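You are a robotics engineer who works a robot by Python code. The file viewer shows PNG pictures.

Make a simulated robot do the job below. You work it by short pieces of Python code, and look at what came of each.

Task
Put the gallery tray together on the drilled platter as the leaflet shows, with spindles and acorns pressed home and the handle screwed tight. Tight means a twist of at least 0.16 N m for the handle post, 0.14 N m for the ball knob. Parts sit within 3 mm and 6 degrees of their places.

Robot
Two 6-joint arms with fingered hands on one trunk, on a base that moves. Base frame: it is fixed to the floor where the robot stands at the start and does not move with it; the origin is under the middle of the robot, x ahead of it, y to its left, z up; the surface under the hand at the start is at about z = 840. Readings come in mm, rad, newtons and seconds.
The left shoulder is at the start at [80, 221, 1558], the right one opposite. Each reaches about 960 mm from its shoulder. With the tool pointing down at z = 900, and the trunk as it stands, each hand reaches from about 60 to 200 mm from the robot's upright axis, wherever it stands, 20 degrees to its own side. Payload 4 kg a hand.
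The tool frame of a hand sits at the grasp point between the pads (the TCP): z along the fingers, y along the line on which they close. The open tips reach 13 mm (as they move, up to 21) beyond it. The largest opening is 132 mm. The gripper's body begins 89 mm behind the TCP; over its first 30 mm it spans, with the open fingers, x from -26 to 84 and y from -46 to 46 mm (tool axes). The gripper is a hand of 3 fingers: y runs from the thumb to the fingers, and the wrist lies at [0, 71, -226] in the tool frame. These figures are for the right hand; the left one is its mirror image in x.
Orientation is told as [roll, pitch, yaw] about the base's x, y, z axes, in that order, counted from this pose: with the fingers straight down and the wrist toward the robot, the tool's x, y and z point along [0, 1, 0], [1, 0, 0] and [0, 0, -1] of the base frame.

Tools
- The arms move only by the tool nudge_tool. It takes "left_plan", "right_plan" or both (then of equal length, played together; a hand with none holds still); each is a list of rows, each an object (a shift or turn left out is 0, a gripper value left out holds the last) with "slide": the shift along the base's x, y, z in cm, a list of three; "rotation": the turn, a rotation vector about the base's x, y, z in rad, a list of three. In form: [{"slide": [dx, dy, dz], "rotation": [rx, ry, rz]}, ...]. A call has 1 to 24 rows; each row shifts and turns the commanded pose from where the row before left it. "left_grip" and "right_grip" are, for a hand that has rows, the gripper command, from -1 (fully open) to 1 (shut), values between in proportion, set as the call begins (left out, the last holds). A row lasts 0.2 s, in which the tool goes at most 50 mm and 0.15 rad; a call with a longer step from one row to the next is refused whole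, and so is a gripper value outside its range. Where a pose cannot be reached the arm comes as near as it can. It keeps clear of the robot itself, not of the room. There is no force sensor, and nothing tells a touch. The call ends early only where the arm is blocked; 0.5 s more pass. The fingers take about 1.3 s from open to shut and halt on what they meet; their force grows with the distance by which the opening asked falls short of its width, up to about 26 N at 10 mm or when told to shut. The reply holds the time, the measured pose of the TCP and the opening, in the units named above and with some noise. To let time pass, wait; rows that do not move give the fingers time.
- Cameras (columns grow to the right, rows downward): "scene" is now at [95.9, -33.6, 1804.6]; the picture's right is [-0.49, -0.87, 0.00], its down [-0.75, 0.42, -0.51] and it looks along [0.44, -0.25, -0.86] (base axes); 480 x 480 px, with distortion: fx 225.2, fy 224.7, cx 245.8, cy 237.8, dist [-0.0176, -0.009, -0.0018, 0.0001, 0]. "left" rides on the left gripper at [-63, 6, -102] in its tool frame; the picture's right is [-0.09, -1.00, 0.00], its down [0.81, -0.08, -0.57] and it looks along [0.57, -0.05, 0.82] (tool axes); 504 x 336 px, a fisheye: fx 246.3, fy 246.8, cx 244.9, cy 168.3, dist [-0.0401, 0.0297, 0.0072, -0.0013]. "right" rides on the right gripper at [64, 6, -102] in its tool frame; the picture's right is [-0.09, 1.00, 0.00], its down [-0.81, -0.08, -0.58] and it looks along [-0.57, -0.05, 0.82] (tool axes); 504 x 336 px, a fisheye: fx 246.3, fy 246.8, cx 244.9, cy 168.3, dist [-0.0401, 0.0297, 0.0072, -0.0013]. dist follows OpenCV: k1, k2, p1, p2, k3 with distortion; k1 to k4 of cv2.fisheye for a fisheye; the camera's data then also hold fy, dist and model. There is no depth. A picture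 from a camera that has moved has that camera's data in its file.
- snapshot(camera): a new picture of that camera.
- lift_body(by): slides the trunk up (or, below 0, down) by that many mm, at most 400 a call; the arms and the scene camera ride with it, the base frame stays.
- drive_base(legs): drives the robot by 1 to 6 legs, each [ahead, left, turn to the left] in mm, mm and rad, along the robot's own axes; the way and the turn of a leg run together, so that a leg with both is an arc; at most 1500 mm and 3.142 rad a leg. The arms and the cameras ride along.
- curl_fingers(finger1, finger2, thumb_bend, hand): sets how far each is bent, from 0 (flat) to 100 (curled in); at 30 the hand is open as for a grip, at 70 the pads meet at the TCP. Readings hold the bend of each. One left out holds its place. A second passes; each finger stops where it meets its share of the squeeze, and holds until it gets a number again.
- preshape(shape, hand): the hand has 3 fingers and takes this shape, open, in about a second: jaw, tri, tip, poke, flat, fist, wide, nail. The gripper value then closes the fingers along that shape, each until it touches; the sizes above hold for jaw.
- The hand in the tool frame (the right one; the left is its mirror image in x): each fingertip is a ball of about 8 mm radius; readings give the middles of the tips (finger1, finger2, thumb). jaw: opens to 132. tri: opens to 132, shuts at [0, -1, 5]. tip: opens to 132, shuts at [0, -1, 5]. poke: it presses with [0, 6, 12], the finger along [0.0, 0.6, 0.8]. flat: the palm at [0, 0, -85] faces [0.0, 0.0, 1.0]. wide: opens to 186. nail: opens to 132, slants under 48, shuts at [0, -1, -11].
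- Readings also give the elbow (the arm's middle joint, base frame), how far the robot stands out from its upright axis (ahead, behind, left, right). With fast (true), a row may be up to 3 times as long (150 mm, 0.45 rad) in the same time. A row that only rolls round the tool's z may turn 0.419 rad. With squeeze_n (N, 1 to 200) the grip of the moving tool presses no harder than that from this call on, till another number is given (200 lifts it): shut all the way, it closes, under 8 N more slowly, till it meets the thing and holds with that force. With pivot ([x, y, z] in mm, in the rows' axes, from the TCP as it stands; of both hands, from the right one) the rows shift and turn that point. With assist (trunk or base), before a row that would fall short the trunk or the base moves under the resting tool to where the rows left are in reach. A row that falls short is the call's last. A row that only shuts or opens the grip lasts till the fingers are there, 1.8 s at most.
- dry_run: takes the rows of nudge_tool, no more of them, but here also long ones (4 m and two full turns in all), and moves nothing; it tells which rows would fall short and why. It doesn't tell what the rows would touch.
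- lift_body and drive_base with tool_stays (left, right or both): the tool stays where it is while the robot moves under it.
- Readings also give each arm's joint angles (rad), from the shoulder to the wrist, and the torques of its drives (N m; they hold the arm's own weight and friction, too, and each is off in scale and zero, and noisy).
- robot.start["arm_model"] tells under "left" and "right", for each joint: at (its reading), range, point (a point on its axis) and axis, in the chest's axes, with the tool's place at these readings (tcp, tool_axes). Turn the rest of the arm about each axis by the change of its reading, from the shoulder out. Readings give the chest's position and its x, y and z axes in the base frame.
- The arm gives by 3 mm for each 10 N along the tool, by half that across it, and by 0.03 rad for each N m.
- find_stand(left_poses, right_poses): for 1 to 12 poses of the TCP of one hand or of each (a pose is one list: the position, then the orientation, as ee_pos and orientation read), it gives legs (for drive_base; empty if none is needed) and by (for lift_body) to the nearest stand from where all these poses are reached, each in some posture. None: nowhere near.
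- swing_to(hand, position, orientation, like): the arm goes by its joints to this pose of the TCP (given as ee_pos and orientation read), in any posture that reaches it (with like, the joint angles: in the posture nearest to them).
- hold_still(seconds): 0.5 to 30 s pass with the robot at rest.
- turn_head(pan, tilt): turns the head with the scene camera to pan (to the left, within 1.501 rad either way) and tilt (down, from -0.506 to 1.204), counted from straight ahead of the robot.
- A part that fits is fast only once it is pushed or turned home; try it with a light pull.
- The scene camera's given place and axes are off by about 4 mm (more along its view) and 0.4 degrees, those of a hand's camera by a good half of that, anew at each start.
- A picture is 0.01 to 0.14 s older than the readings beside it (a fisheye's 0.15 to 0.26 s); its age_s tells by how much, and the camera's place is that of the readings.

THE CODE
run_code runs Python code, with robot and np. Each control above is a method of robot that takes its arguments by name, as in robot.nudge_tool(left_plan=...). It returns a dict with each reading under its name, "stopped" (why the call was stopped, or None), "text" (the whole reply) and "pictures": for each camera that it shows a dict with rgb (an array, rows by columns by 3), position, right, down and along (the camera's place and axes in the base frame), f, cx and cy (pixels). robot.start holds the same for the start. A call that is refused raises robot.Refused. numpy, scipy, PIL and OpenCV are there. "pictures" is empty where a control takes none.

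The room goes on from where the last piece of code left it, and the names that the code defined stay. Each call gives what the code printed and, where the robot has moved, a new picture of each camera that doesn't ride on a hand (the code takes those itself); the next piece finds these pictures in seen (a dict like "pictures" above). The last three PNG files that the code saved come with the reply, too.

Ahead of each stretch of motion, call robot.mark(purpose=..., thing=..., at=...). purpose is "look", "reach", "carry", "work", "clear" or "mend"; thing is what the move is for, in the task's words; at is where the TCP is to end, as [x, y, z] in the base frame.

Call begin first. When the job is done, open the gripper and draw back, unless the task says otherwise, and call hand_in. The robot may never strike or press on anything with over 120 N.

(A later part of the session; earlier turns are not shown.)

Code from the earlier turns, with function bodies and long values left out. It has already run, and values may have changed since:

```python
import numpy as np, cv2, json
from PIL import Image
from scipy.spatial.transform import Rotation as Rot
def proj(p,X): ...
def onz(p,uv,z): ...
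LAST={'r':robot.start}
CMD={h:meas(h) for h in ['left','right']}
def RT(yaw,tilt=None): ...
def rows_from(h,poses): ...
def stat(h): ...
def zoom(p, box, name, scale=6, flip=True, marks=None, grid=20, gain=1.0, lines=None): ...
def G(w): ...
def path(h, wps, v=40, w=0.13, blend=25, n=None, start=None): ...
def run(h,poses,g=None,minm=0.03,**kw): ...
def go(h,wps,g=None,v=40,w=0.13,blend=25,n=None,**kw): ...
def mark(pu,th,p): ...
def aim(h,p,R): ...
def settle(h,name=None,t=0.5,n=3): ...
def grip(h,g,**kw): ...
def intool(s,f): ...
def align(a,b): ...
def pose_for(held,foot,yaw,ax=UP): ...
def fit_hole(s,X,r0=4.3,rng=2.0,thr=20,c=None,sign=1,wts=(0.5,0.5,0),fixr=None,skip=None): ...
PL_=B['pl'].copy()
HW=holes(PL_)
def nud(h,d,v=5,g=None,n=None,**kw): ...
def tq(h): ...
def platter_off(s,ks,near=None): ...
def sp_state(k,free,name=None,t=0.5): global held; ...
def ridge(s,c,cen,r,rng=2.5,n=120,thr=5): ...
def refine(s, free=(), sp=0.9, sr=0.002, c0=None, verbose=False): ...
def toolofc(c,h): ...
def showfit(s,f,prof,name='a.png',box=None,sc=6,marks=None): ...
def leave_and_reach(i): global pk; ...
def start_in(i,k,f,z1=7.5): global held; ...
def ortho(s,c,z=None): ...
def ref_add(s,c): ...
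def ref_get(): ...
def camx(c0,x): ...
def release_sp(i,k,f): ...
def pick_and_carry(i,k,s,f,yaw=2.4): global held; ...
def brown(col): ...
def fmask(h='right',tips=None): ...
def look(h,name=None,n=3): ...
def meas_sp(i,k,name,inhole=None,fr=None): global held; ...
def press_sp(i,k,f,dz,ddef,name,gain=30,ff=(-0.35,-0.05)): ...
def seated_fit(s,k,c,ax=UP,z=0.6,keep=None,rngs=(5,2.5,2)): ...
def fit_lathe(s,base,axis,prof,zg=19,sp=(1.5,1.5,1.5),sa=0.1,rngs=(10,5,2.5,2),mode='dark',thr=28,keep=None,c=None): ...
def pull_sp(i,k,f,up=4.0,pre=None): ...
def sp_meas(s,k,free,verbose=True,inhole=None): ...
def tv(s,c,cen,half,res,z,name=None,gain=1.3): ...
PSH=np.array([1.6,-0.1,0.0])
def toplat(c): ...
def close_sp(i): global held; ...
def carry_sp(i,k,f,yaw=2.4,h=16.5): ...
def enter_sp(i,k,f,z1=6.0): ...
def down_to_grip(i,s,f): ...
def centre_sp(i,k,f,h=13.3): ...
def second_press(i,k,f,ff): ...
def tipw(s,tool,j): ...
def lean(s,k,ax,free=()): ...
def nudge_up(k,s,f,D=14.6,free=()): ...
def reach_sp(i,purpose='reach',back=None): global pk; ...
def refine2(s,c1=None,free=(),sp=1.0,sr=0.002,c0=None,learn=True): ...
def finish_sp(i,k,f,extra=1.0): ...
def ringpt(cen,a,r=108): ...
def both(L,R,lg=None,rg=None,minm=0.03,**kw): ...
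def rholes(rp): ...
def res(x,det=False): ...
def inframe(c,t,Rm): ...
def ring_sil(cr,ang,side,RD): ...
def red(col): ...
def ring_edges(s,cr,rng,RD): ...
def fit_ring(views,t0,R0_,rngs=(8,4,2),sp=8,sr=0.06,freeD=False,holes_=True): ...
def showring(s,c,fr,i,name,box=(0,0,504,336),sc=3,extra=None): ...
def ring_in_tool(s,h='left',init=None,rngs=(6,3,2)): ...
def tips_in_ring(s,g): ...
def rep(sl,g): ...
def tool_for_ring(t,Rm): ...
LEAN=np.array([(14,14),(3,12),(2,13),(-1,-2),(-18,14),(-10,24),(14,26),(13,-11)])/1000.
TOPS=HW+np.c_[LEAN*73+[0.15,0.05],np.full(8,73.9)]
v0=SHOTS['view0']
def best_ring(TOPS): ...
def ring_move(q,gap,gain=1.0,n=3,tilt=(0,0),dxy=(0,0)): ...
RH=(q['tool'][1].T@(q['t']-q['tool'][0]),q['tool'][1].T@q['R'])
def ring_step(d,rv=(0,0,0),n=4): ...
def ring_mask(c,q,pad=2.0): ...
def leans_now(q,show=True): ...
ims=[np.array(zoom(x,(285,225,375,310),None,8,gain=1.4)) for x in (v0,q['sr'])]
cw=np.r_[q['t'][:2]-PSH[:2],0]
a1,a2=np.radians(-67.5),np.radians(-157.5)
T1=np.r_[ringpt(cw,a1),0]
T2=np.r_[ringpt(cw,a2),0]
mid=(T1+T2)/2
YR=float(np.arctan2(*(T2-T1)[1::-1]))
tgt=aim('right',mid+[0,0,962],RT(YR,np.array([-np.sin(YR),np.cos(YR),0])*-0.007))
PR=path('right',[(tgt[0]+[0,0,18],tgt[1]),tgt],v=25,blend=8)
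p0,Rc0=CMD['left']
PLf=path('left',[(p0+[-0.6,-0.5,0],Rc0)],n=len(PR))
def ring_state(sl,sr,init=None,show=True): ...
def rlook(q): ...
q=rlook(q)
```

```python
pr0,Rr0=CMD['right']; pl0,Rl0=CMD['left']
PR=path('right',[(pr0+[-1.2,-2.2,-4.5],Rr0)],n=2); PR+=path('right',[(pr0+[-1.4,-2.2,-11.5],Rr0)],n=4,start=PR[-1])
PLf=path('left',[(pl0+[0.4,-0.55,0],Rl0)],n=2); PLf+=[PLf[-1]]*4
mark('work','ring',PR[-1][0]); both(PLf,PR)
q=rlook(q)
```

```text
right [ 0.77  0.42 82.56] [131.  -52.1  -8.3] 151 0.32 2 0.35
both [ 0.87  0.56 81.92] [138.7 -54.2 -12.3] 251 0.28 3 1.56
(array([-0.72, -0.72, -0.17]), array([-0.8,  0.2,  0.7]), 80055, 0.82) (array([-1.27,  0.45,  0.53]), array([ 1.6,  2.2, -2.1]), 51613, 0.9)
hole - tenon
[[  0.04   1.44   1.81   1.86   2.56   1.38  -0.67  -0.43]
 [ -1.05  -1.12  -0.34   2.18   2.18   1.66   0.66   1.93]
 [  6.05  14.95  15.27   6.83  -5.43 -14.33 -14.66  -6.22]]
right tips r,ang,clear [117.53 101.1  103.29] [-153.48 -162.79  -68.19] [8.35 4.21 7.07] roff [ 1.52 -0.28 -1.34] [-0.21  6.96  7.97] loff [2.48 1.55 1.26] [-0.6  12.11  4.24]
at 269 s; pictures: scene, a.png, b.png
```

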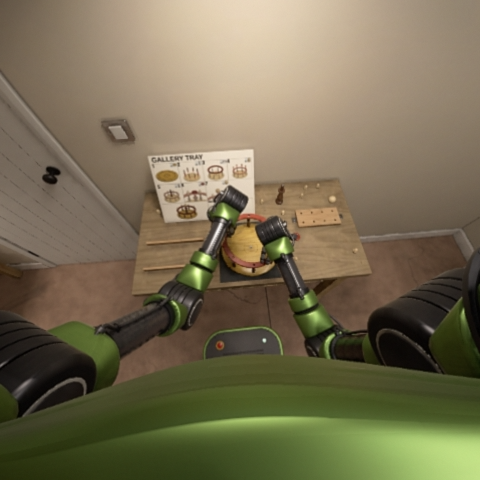

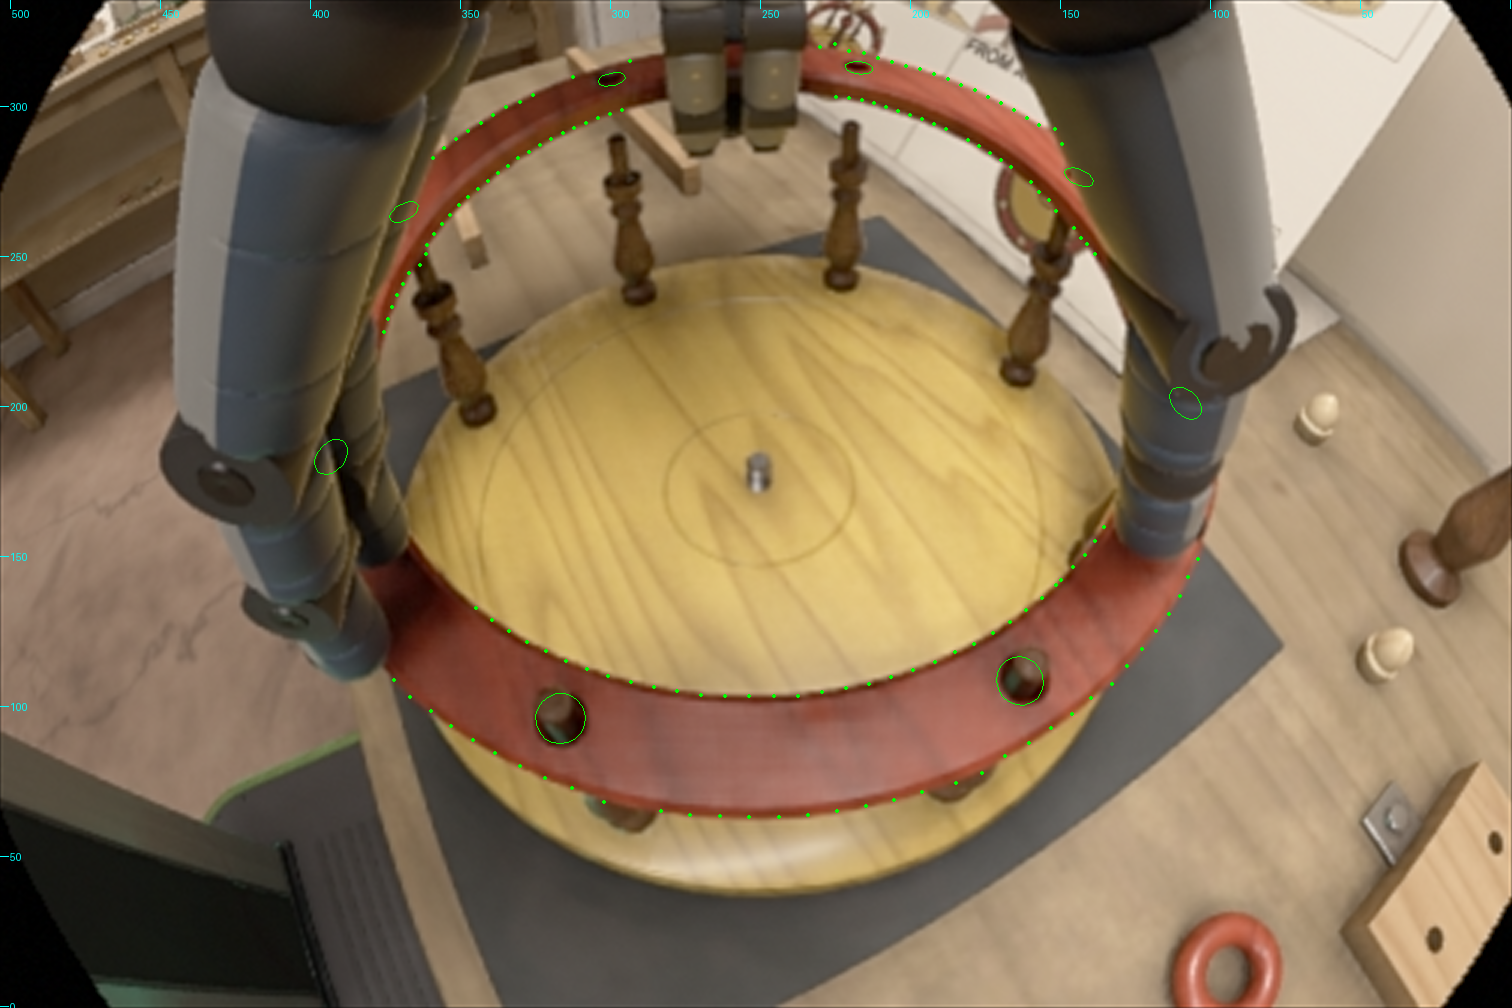

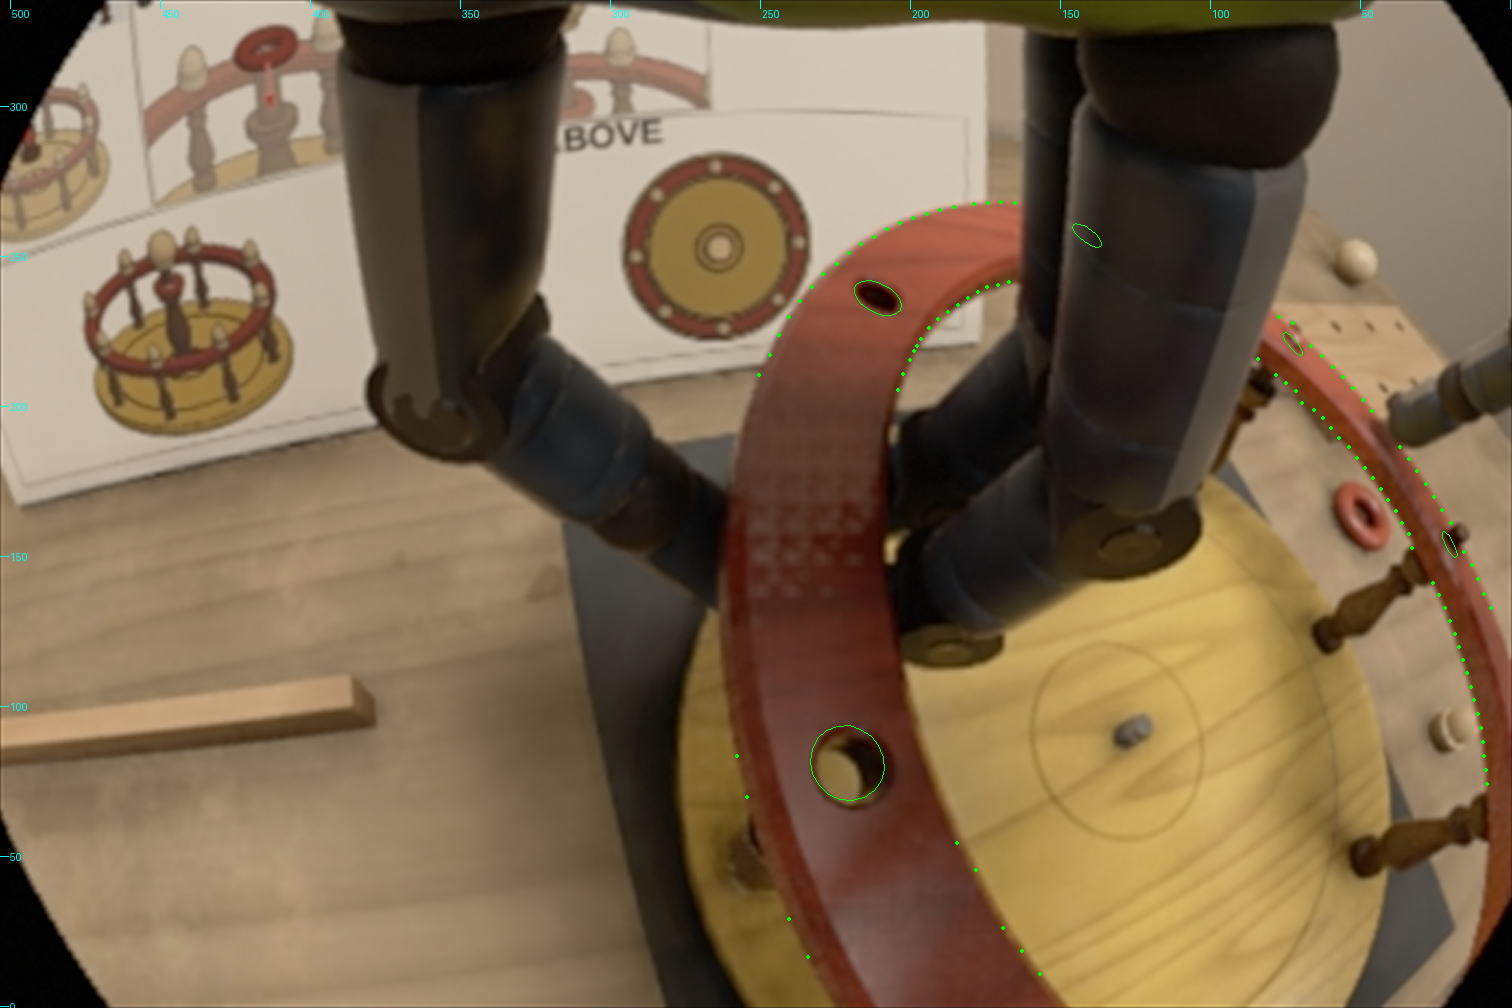

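```python
import inspect
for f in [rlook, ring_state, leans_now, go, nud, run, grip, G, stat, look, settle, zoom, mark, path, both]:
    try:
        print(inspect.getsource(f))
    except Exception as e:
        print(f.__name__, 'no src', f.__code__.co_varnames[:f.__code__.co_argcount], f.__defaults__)
print(q)
stat('left'); stat('right')
print({k:v for k,v in LAST['r'].items() if k not in ('pictures','text')})
```

```text
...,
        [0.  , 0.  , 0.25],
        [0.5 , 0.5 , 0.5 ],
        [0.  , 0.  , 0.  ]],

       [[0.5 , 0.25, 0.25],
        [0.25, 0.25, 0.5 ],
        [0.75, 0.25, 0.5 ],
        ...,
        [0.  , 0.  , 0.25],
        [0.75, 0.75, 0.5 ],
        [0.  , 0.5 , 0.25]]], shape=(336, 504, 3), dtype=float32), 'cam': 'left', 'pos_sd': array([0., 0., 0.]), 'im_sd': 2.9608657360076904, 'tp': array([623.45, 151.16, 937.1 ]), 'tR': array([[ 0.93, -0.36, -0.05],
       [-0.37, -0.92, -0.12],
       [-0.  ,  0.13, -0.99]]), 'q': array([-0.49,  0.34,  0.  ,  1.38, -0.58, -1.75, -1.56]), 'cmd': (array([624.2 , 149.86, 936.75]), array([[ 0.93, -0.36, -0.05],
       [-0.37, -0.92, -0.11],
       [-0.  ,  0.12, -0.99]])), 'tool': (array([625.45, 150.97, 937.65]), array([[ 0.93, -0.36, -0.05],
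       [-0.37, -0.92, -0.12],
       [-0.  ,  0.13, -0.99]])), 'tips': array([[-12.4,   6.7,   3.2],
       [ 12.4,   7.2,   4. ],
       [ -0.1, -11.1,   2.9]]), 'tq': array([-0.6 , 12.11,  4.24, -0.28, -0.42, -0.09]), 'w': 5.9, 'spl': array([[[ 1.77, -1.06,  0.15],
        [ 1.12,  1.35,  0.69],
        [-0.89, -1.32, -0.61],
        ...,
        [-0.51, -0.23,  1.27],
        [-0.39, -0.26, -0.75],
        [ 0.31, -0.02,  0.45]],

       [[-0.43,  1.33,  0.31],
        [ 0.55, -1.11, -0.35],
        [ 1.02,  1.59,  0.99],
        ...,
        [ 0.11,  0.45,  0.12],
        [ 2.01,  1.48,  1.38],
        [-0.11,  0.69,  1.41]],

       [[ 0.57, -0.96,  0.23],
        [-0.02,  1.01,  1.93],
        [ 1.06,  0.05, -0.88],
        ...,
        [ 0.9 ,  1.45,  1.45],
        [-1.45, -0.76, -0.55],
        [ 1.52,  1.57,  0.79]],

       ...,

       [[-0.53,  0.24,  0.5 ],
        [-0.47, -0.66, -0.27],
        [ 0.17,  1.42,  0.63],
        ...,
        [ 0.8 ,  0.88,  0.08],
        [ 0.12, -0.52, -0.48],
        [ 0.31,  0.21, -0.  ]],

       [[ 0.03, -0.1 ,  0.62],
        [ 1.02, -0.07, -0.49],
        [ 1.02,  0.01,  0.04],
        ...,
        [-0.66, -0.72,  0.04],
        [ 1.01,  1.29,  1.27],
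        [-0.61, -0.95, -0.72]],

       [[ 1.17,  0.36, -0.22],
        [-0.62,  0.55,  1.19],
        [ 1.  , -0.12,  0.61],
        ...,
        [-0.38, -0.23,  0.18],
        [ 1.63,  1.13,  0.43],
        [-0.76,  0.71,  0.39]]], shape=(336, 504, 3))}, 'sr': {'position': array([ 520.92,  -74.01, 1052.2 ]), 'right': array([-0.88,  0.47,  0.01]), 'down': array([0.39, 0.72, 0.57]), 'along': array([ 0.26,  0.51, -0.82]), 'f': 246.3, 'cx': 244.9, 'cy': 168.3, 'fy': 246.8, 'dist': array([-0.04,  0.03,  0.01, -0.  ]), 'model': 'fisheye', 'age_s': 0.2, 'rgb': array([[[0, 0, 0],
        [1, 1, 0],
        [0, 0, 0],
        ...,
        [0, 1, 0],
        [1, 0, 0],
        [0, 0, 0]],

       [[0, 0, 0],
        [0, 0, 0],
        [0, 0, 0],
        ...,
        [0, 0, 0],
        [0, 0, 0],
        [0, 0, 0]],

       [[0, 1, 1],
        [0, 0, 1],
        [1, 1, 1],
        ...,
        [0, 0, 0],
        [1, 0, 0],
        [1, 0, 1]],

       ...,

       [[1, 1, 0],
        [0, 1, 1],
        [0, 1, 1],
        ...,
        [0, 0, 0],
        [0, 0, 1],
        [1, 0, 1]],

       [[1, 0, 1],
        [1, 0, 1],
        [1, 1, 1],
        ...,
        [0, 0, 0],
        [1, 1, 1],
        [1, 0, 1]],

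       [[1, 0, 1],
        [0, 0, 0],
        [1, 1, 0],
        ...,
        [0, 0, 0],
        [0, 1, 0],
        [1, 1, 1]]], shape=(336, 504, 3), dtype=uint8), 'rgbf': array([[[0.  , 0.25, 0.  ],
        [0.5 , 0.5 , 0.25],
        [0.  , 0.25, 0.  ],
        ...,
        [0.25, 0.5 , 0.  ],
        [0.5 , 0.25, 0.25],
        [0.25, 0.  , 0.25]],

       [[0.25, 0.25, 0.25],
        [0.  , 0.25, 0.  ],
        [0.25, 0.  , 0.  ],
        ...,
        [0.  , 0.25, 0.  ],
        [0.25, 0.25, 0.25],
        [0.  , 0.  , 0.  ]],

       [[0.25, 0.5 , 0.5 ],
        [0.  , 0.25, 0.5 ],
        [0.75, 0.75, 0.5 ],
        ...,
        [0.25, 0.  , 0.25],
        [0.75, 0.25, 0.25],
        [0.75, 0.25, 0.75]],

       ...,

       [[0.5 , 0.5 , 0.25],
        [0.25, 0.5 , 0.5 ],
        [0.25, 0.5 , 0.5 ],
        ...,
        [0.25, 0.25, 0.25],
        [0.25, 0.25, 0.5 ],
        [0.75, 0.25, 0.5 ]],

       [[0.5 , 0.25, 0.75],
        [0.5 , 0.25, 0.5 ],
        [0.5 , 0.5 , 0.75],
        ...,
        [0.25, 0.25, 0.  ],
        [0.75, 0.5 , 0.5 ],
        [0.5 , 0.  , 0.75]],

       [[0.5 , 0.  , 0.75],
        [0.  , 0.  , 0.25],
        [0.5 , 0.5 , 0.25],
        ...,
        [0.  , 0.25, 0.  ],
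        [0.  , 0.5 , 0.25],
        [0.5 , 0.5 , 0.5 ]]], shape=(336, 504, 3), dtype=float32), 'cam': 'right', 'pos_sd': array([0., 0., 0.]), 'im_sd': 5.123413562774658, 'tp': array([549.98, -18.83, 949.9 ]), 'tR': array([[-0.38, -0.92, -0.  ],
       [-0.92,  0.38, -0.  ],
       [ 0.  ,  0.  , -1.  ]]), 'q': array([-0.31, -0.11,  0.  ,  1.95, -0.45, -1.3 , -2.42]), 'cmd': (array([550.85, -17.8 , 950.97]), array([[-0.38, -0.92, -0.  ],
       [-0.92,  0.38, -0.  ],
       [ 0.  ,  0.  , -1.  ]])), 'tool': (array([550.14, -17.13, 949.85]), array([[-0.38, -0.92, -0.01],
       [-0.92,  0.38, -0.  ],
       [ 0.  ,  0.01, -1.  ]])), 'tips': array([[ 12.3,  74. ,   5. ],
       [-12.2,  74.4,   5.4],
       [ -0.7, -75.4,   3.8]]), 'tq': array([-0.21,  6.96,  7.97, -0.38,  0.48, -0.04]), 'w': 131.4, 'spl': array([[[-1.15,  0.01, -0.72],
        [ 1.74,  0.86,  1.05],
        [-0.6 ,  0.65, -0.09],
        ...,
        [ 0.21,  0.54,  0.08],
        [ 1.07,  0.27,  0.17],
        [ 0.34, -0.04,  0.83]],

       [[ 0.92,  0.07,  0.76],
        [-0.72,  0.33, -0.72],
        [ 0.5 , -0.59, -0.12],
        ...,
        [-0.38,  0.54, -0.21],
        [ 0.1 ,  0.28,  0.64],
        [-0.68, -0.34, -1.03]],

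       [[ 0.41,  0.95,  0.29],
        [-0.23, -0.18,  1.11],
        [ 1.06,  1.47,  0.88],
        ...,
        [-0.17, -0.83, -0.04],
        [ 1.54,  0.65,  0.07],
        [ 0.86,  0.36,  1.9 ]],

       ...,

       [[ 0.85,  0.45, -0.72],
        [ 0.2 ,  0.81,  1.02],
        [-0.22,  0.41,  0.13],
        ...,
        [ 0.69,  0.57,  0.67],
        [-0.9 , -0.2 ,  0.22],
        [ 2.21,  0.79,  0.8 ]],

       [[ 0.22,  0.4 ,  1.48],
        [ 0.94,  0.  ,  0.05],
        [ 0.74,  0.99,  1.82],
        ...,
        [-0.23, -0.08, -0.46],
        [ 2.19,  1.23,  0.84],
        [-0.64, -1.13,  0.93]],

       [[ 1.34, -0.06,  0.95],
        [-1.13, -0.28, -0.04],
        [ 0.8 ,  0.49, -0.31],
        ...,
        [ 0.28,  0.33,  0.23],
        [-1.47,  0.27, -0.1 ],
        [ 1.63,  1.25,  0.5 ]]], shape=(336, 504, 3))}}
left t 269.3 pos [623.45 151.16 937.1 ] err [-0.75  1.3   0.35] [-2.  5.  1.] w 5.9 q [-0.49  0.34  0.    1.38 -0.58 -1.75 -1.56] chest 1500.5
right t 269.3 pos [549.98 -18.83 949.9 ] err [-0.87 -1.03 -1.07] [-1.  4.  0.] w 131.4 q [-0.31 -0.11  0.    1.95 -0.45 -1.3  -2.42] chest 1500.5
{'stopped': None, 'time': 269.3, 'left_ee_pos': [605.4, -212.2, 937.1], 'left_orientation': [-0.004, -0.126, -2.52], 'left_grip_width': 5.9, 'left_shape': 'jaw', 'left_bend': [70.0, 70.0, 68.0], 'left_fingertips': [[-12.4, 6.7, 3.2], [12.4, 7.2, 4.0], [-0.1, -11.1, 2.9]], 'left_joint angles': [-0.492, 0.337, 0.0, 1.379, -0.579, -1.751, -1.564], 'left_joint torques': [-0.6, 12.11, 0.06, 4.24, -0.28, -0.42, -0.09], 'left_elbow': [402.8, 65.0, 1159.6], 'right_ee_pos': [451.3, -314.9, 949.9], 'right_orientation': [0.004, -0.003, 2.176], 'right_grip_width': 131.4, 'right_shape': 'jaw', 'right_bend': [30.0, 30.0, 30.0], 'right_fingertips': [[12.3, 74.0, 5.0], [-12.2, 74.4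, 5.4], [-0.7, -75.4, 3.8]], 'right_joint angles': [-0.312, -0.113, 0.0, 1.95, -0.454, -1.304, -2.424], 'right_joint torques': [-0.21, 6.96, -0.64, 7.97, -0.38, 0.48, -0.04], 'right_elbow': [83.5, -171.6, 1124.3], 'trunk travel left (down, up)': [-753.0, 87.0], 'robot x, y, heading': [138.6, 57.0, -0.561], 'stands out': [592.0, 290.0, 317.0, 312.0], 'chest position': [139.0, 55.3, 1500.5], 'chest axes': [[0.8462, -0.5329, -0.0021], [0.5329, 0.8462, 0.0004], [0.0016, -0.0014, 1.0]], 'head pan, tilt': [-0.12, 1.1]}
at 269 s; pictures: none, as the robot has not moved
```

```python
q=rlook(q)
print(q['t'],q['R'])
```

```text
right [ 0.5  -0.44 84.68] [150.4 -62.   -6.6] 143 0.42 3 0.47
both [ 0.76 -0.23 84.12] [157.3 -63.2  -5.8] 244 0.27 4 1.33
(array([-0.72, -0.67, -0.14]), array([-0.8,  0.2,  0.7]), 79965, 0.83) (array([-1.41,  0.14,  0.37]), array([ 1.4,  2.2, -1.9]), 51480, 0.9)
hole - tenon
[[ -0.06   0.76   0.93   1.26   2.56   1.95   0.1    0.07]
 [ -1.13  -1.57  -1.27   0.93   0.96   0.82   0.3    1.89]
 [  9.27  19.27  19.46   9.74  -4.21 -14.21 -14.4   -4.68]]
right tips r,ang,clear [117.16 100.88 102.73] [-154.13 -163.48  -68.39] [7.97 3.33 6.3 ] roff [ 1.49 -0.38 -1.31] [-0.36  7.48  7.55] loff [2.27 1.07 1.08] [-0.29 12.11  4.79]
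[585.48  50.59 943.96] [[ 1.    0.   -0.06]
 [-0.01  0.99 -0.16]
 [ 0.06  0.16  0.99]]
at 270 s; pictures: scene, a.png, b.png
```

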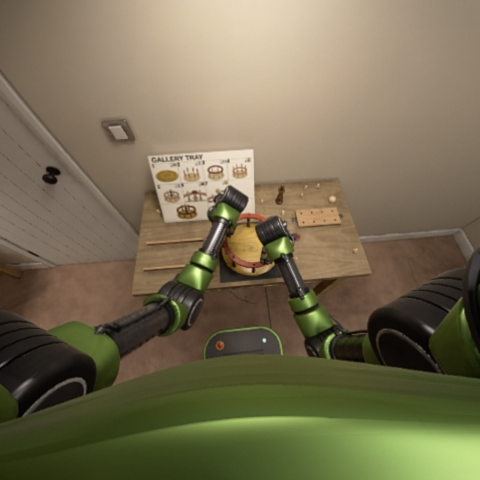

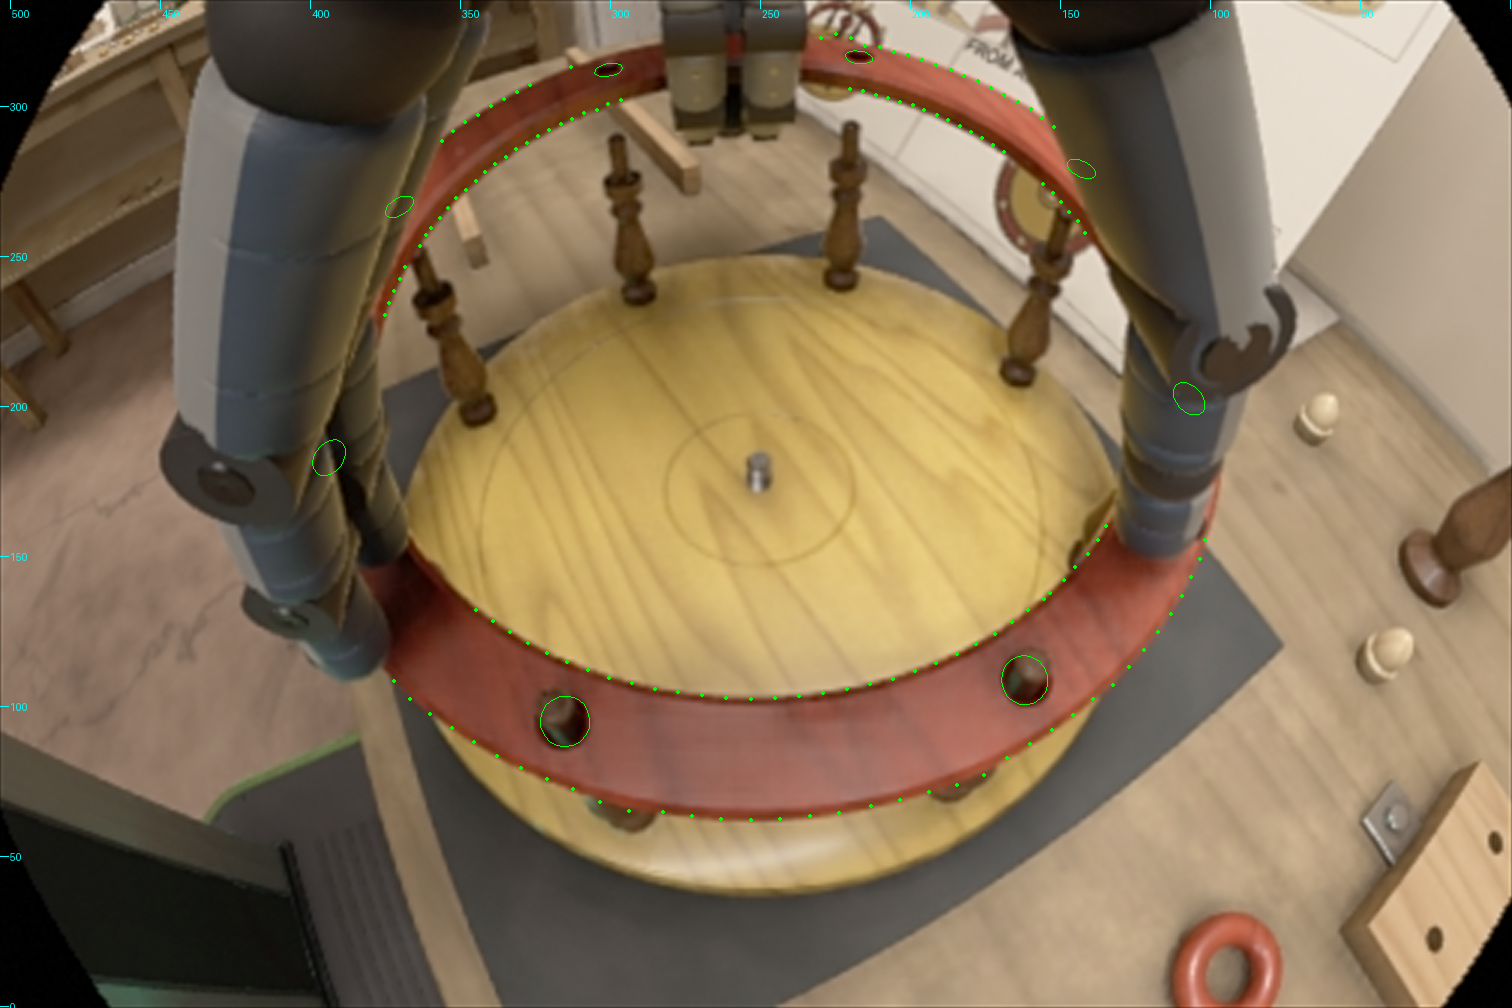

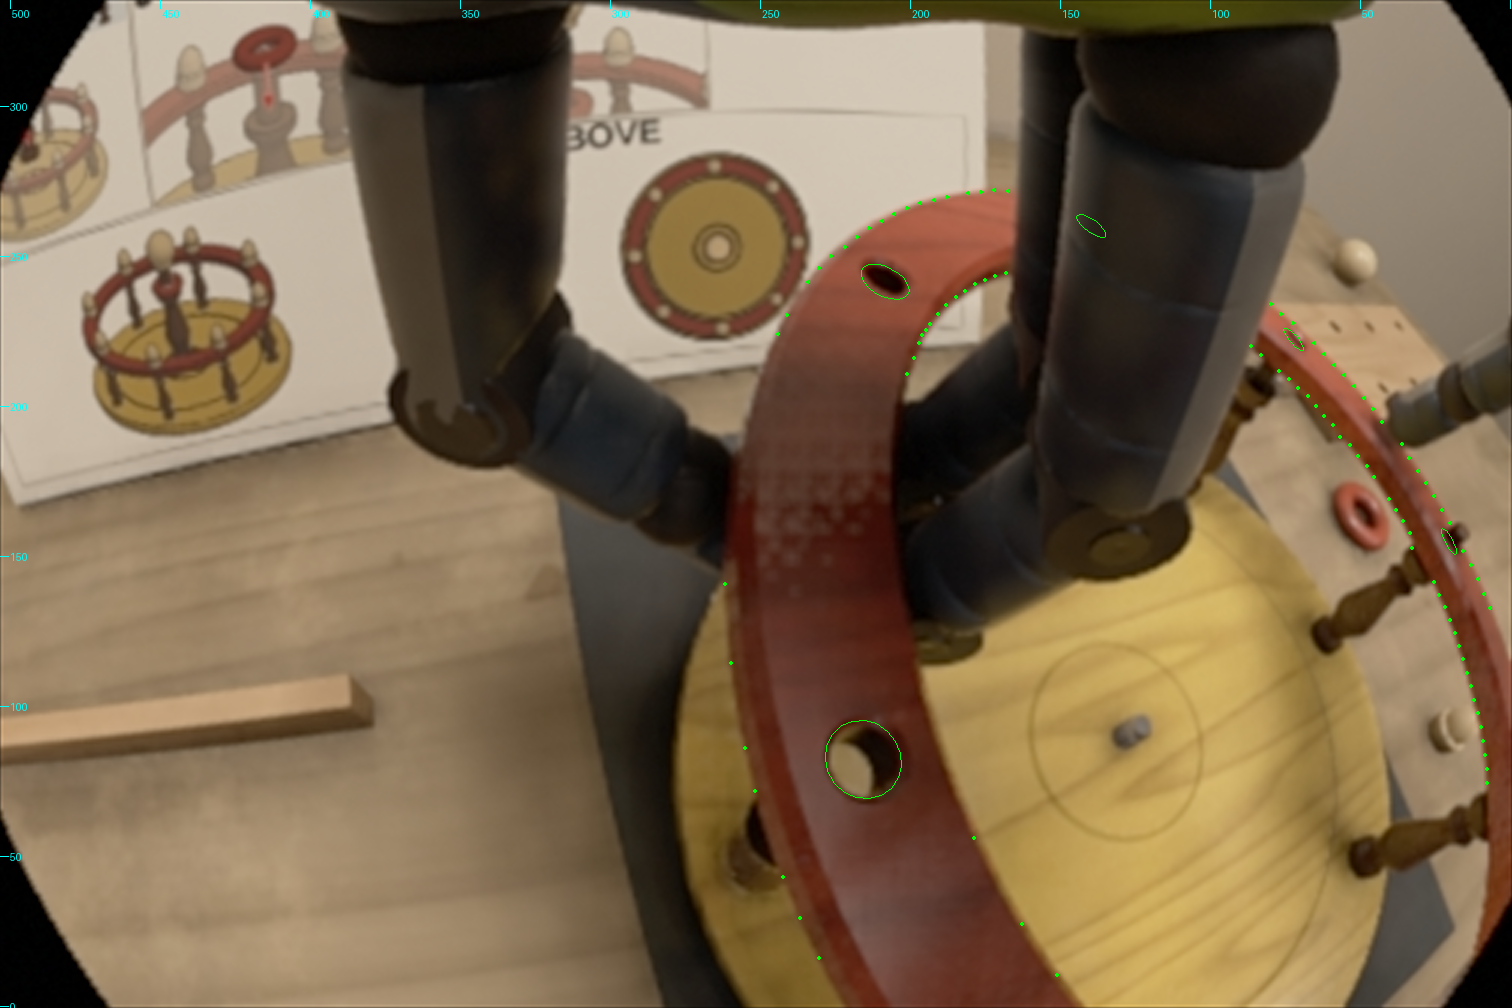

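```python
print(TOPS, LEAN)
res=leans_now(q)
print(res)
```

```text
[[693.82  51.78 933.75]
 [661.49 127.99 933.75]
 [585.13 159.75 933.75]
 [508.57 127.13 933.75]
 [475.63  52.01 933.75]
 [507.75 -23.6  933.75]
 [585.78 -55.15 933.75]
 [662.06 -26.32 933.75]] [[ 0.01  0.01]
 [ 0.    0.01]
 [ 0.    0.01]
 [-0.   -0.  ]
 [-0.02  0.01]
 [-0.01  0.02]
 [ 0.01  0.03]
 [ 0.01 -0.01]]
R 0 [14. 14.] was [14. 14.] 61 0.17 [5. 4.]
R 1 [3. 5.] was [ 3. 12.] 53 0.19 [3. 4.]
R 2 [ 7. 11.] was [ 2. 13.] 76 0.1 [2. 4.]
R 3 [ 8. 34.] was [-1. -2.] 65 0.14 [2. 5.]
R 5 [-42.  89.] was [-10.  24.] 12 0.06 [42. 46.]
R 6 [-22.  23.] was [14. 26.] 12 0.05 [49.  9.]
R 7 [ 4. -9.] was [ 13. -11.] 13 0.06 [16.  9.]
L 5 [6. 4.] was [-10.  24.] 53 0.11 [3. 5.]
L 6 [13.  8.] was [14. 26.] 63 0.1 [2. 5.]
None
at 270 s; pictures: none, as the robot has not moved
```

```python
L_=np.array(LEAN).copy()
LEAN[1]=[0.003,0.005]; LEAN[2]=[0.007,0.011]; LEAN[3]=[0.008,0.034]; LEAN[5]=[0.006,0.004]; LEAN[6]=[0.013,0.008]
for k in range(8):
    TOPS[k,:2]+= (np.array(LEAN[k])-L_[k])*74
p,R=CMD['left']
mark('mend','ring',p+np.array([0,0,-12.5]))
nud('left',[-0.3,0.2,-12.5],v=4)
settle('left',t=0.5)
q=rlook(q)
stat('left')
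```

```text
right [ 1.    1.12 78.96] [ 99.2 -41.   -6.1] 159 0.24 3 0.79
both [ 1.17  1.34 78.38] [105.5 -43.1  -5.9] 248 0.3 4 1.17
(array([-0.78, -0.84, -0.14]), array([-0.7,  0.3,  0.6]), 80016, 0.82) (array([-0.82, -0.23,  1.29]), array([-0.3,  1.6, -1.9]), 53637, 0.89)
hole - tenon
[[  0.31   1.31   1.12   0.98   2.7    0.73   0.14   0.2 ]
 [  0.32   0.83   0.78  -0.25   1.85   2.75   2.07   2.74]
 [  1.34   8.04   8.11   1.52  -7.88 -14.58 -14.65  -8.06]]
right tips r,ang,clear [118.39 101.71 104.3 ] [-153.39 -162.62  -68.98] [9.12 5.83 7.98] roff [ 1.47 -0.64 -1.31] [-0.69  7.06  6.82] loff [2.58 2.74 0.92] [ 0.25 11.36  4.38]
left t 272.6 pos [624.3  152.79 924.9 ] err [0.4  2.72 0.65] [-2.  5. -1.] w 1.3 q [-0.49  0.34  0.    1.35 -0.58 -1.72 -1.55] chest 1500.5
at 273 s; pictures: scene, a.png, b.png
```

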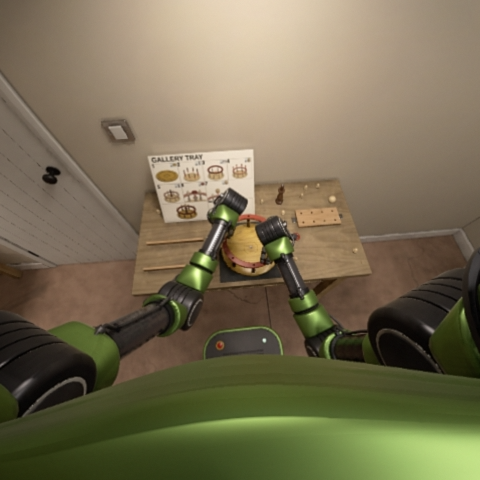

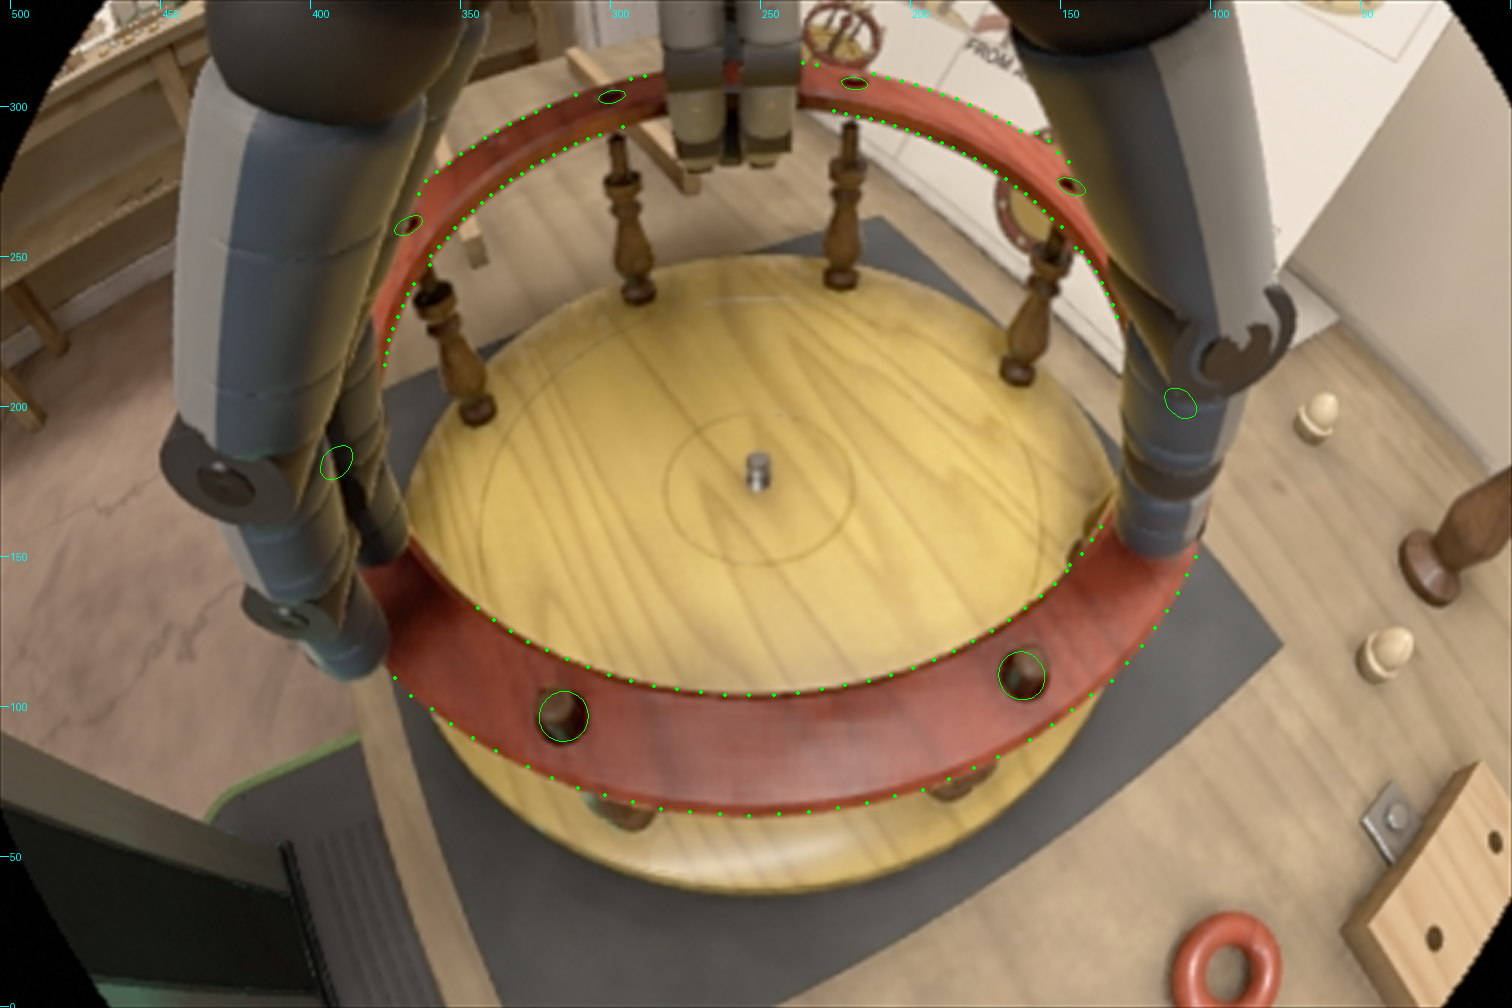

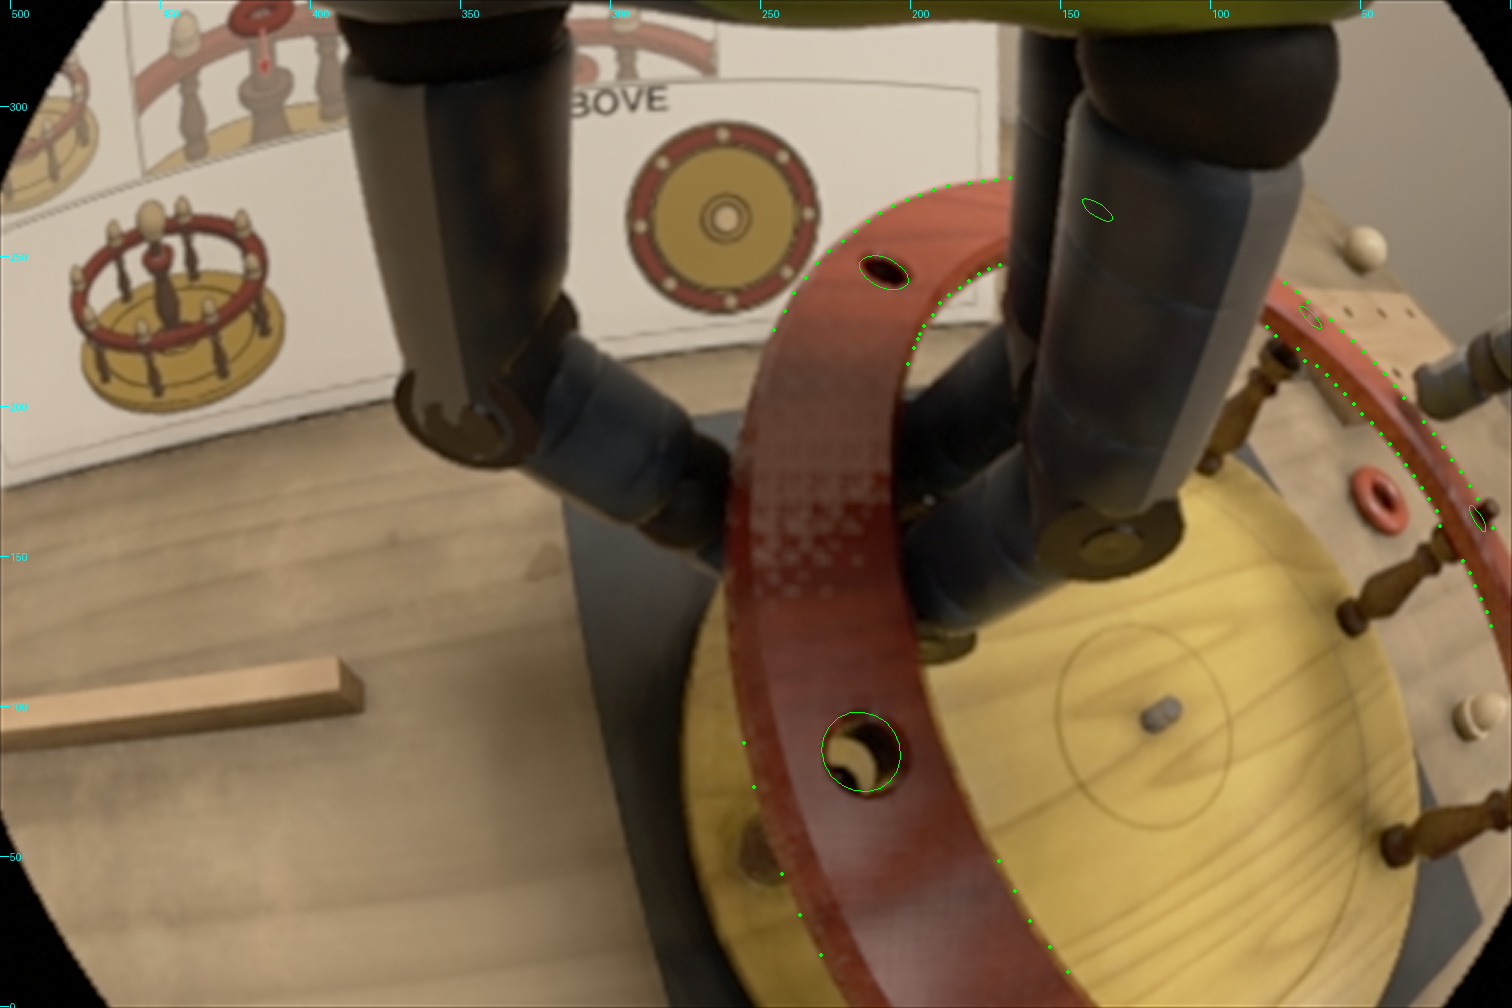

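```python
p,R=CMD['left']
mark('carry','ring',p+np.array([-0.7,-0.6,-13]))
nud('left',[-0.7,-0.6,-13],v=3)
settle('left',t=0.5)
q=rlook(q)
stat('left')
```

```text
right [ 0.66  0.92 73.4 ] [ 54.1 -20.9  -5.4] 162 0.34 5 0.5
both [ 0.76  0.81 72.92] [ 61.5 -23.2  -1.5] 243 0.31 8 1.89
(array([-0.8 , -0.9 , -0.11]), array([-0.9,  0.1,  0.7]), 78751, 0.82) (array([-0.04,  0.59,  0.25]), array([ 0.9,  0.2, -1.6]), 54165, 0.89)
hole - tenon
[[ -0.19   0.58   0.24   0.14   2.06   0.33  -0.13  -0.11]
 [  0.1    0.7    0.31  -1.28   0.34   1.15   0.8    2.05]
 [ -6.26  -2.3   -2.13  -5.84 -11.26 -15.22 -15.4  -11.69]]
right tips r,ang,clear [118.   101.29 103.93] [-153.78 -163.12  -69.  ] [10.05  7.92  9.84] roff [ 1.46 -0.39 -1.3 ] [-0.96  6.93  7.21] loff [2.75 2.49 1.34] [-1.26 11.76  4.76]
left t 275.3 pos [623.8 150.8 912.2] err [0.6  1.33 0.95] [-3.  5.  1.] w 0.2 q [-0.49  0.34  0.    1.31 -0.57 -1.69 -1.52] chest 1500.5
at 275 s; pictures: scene, a.png, b.png
```

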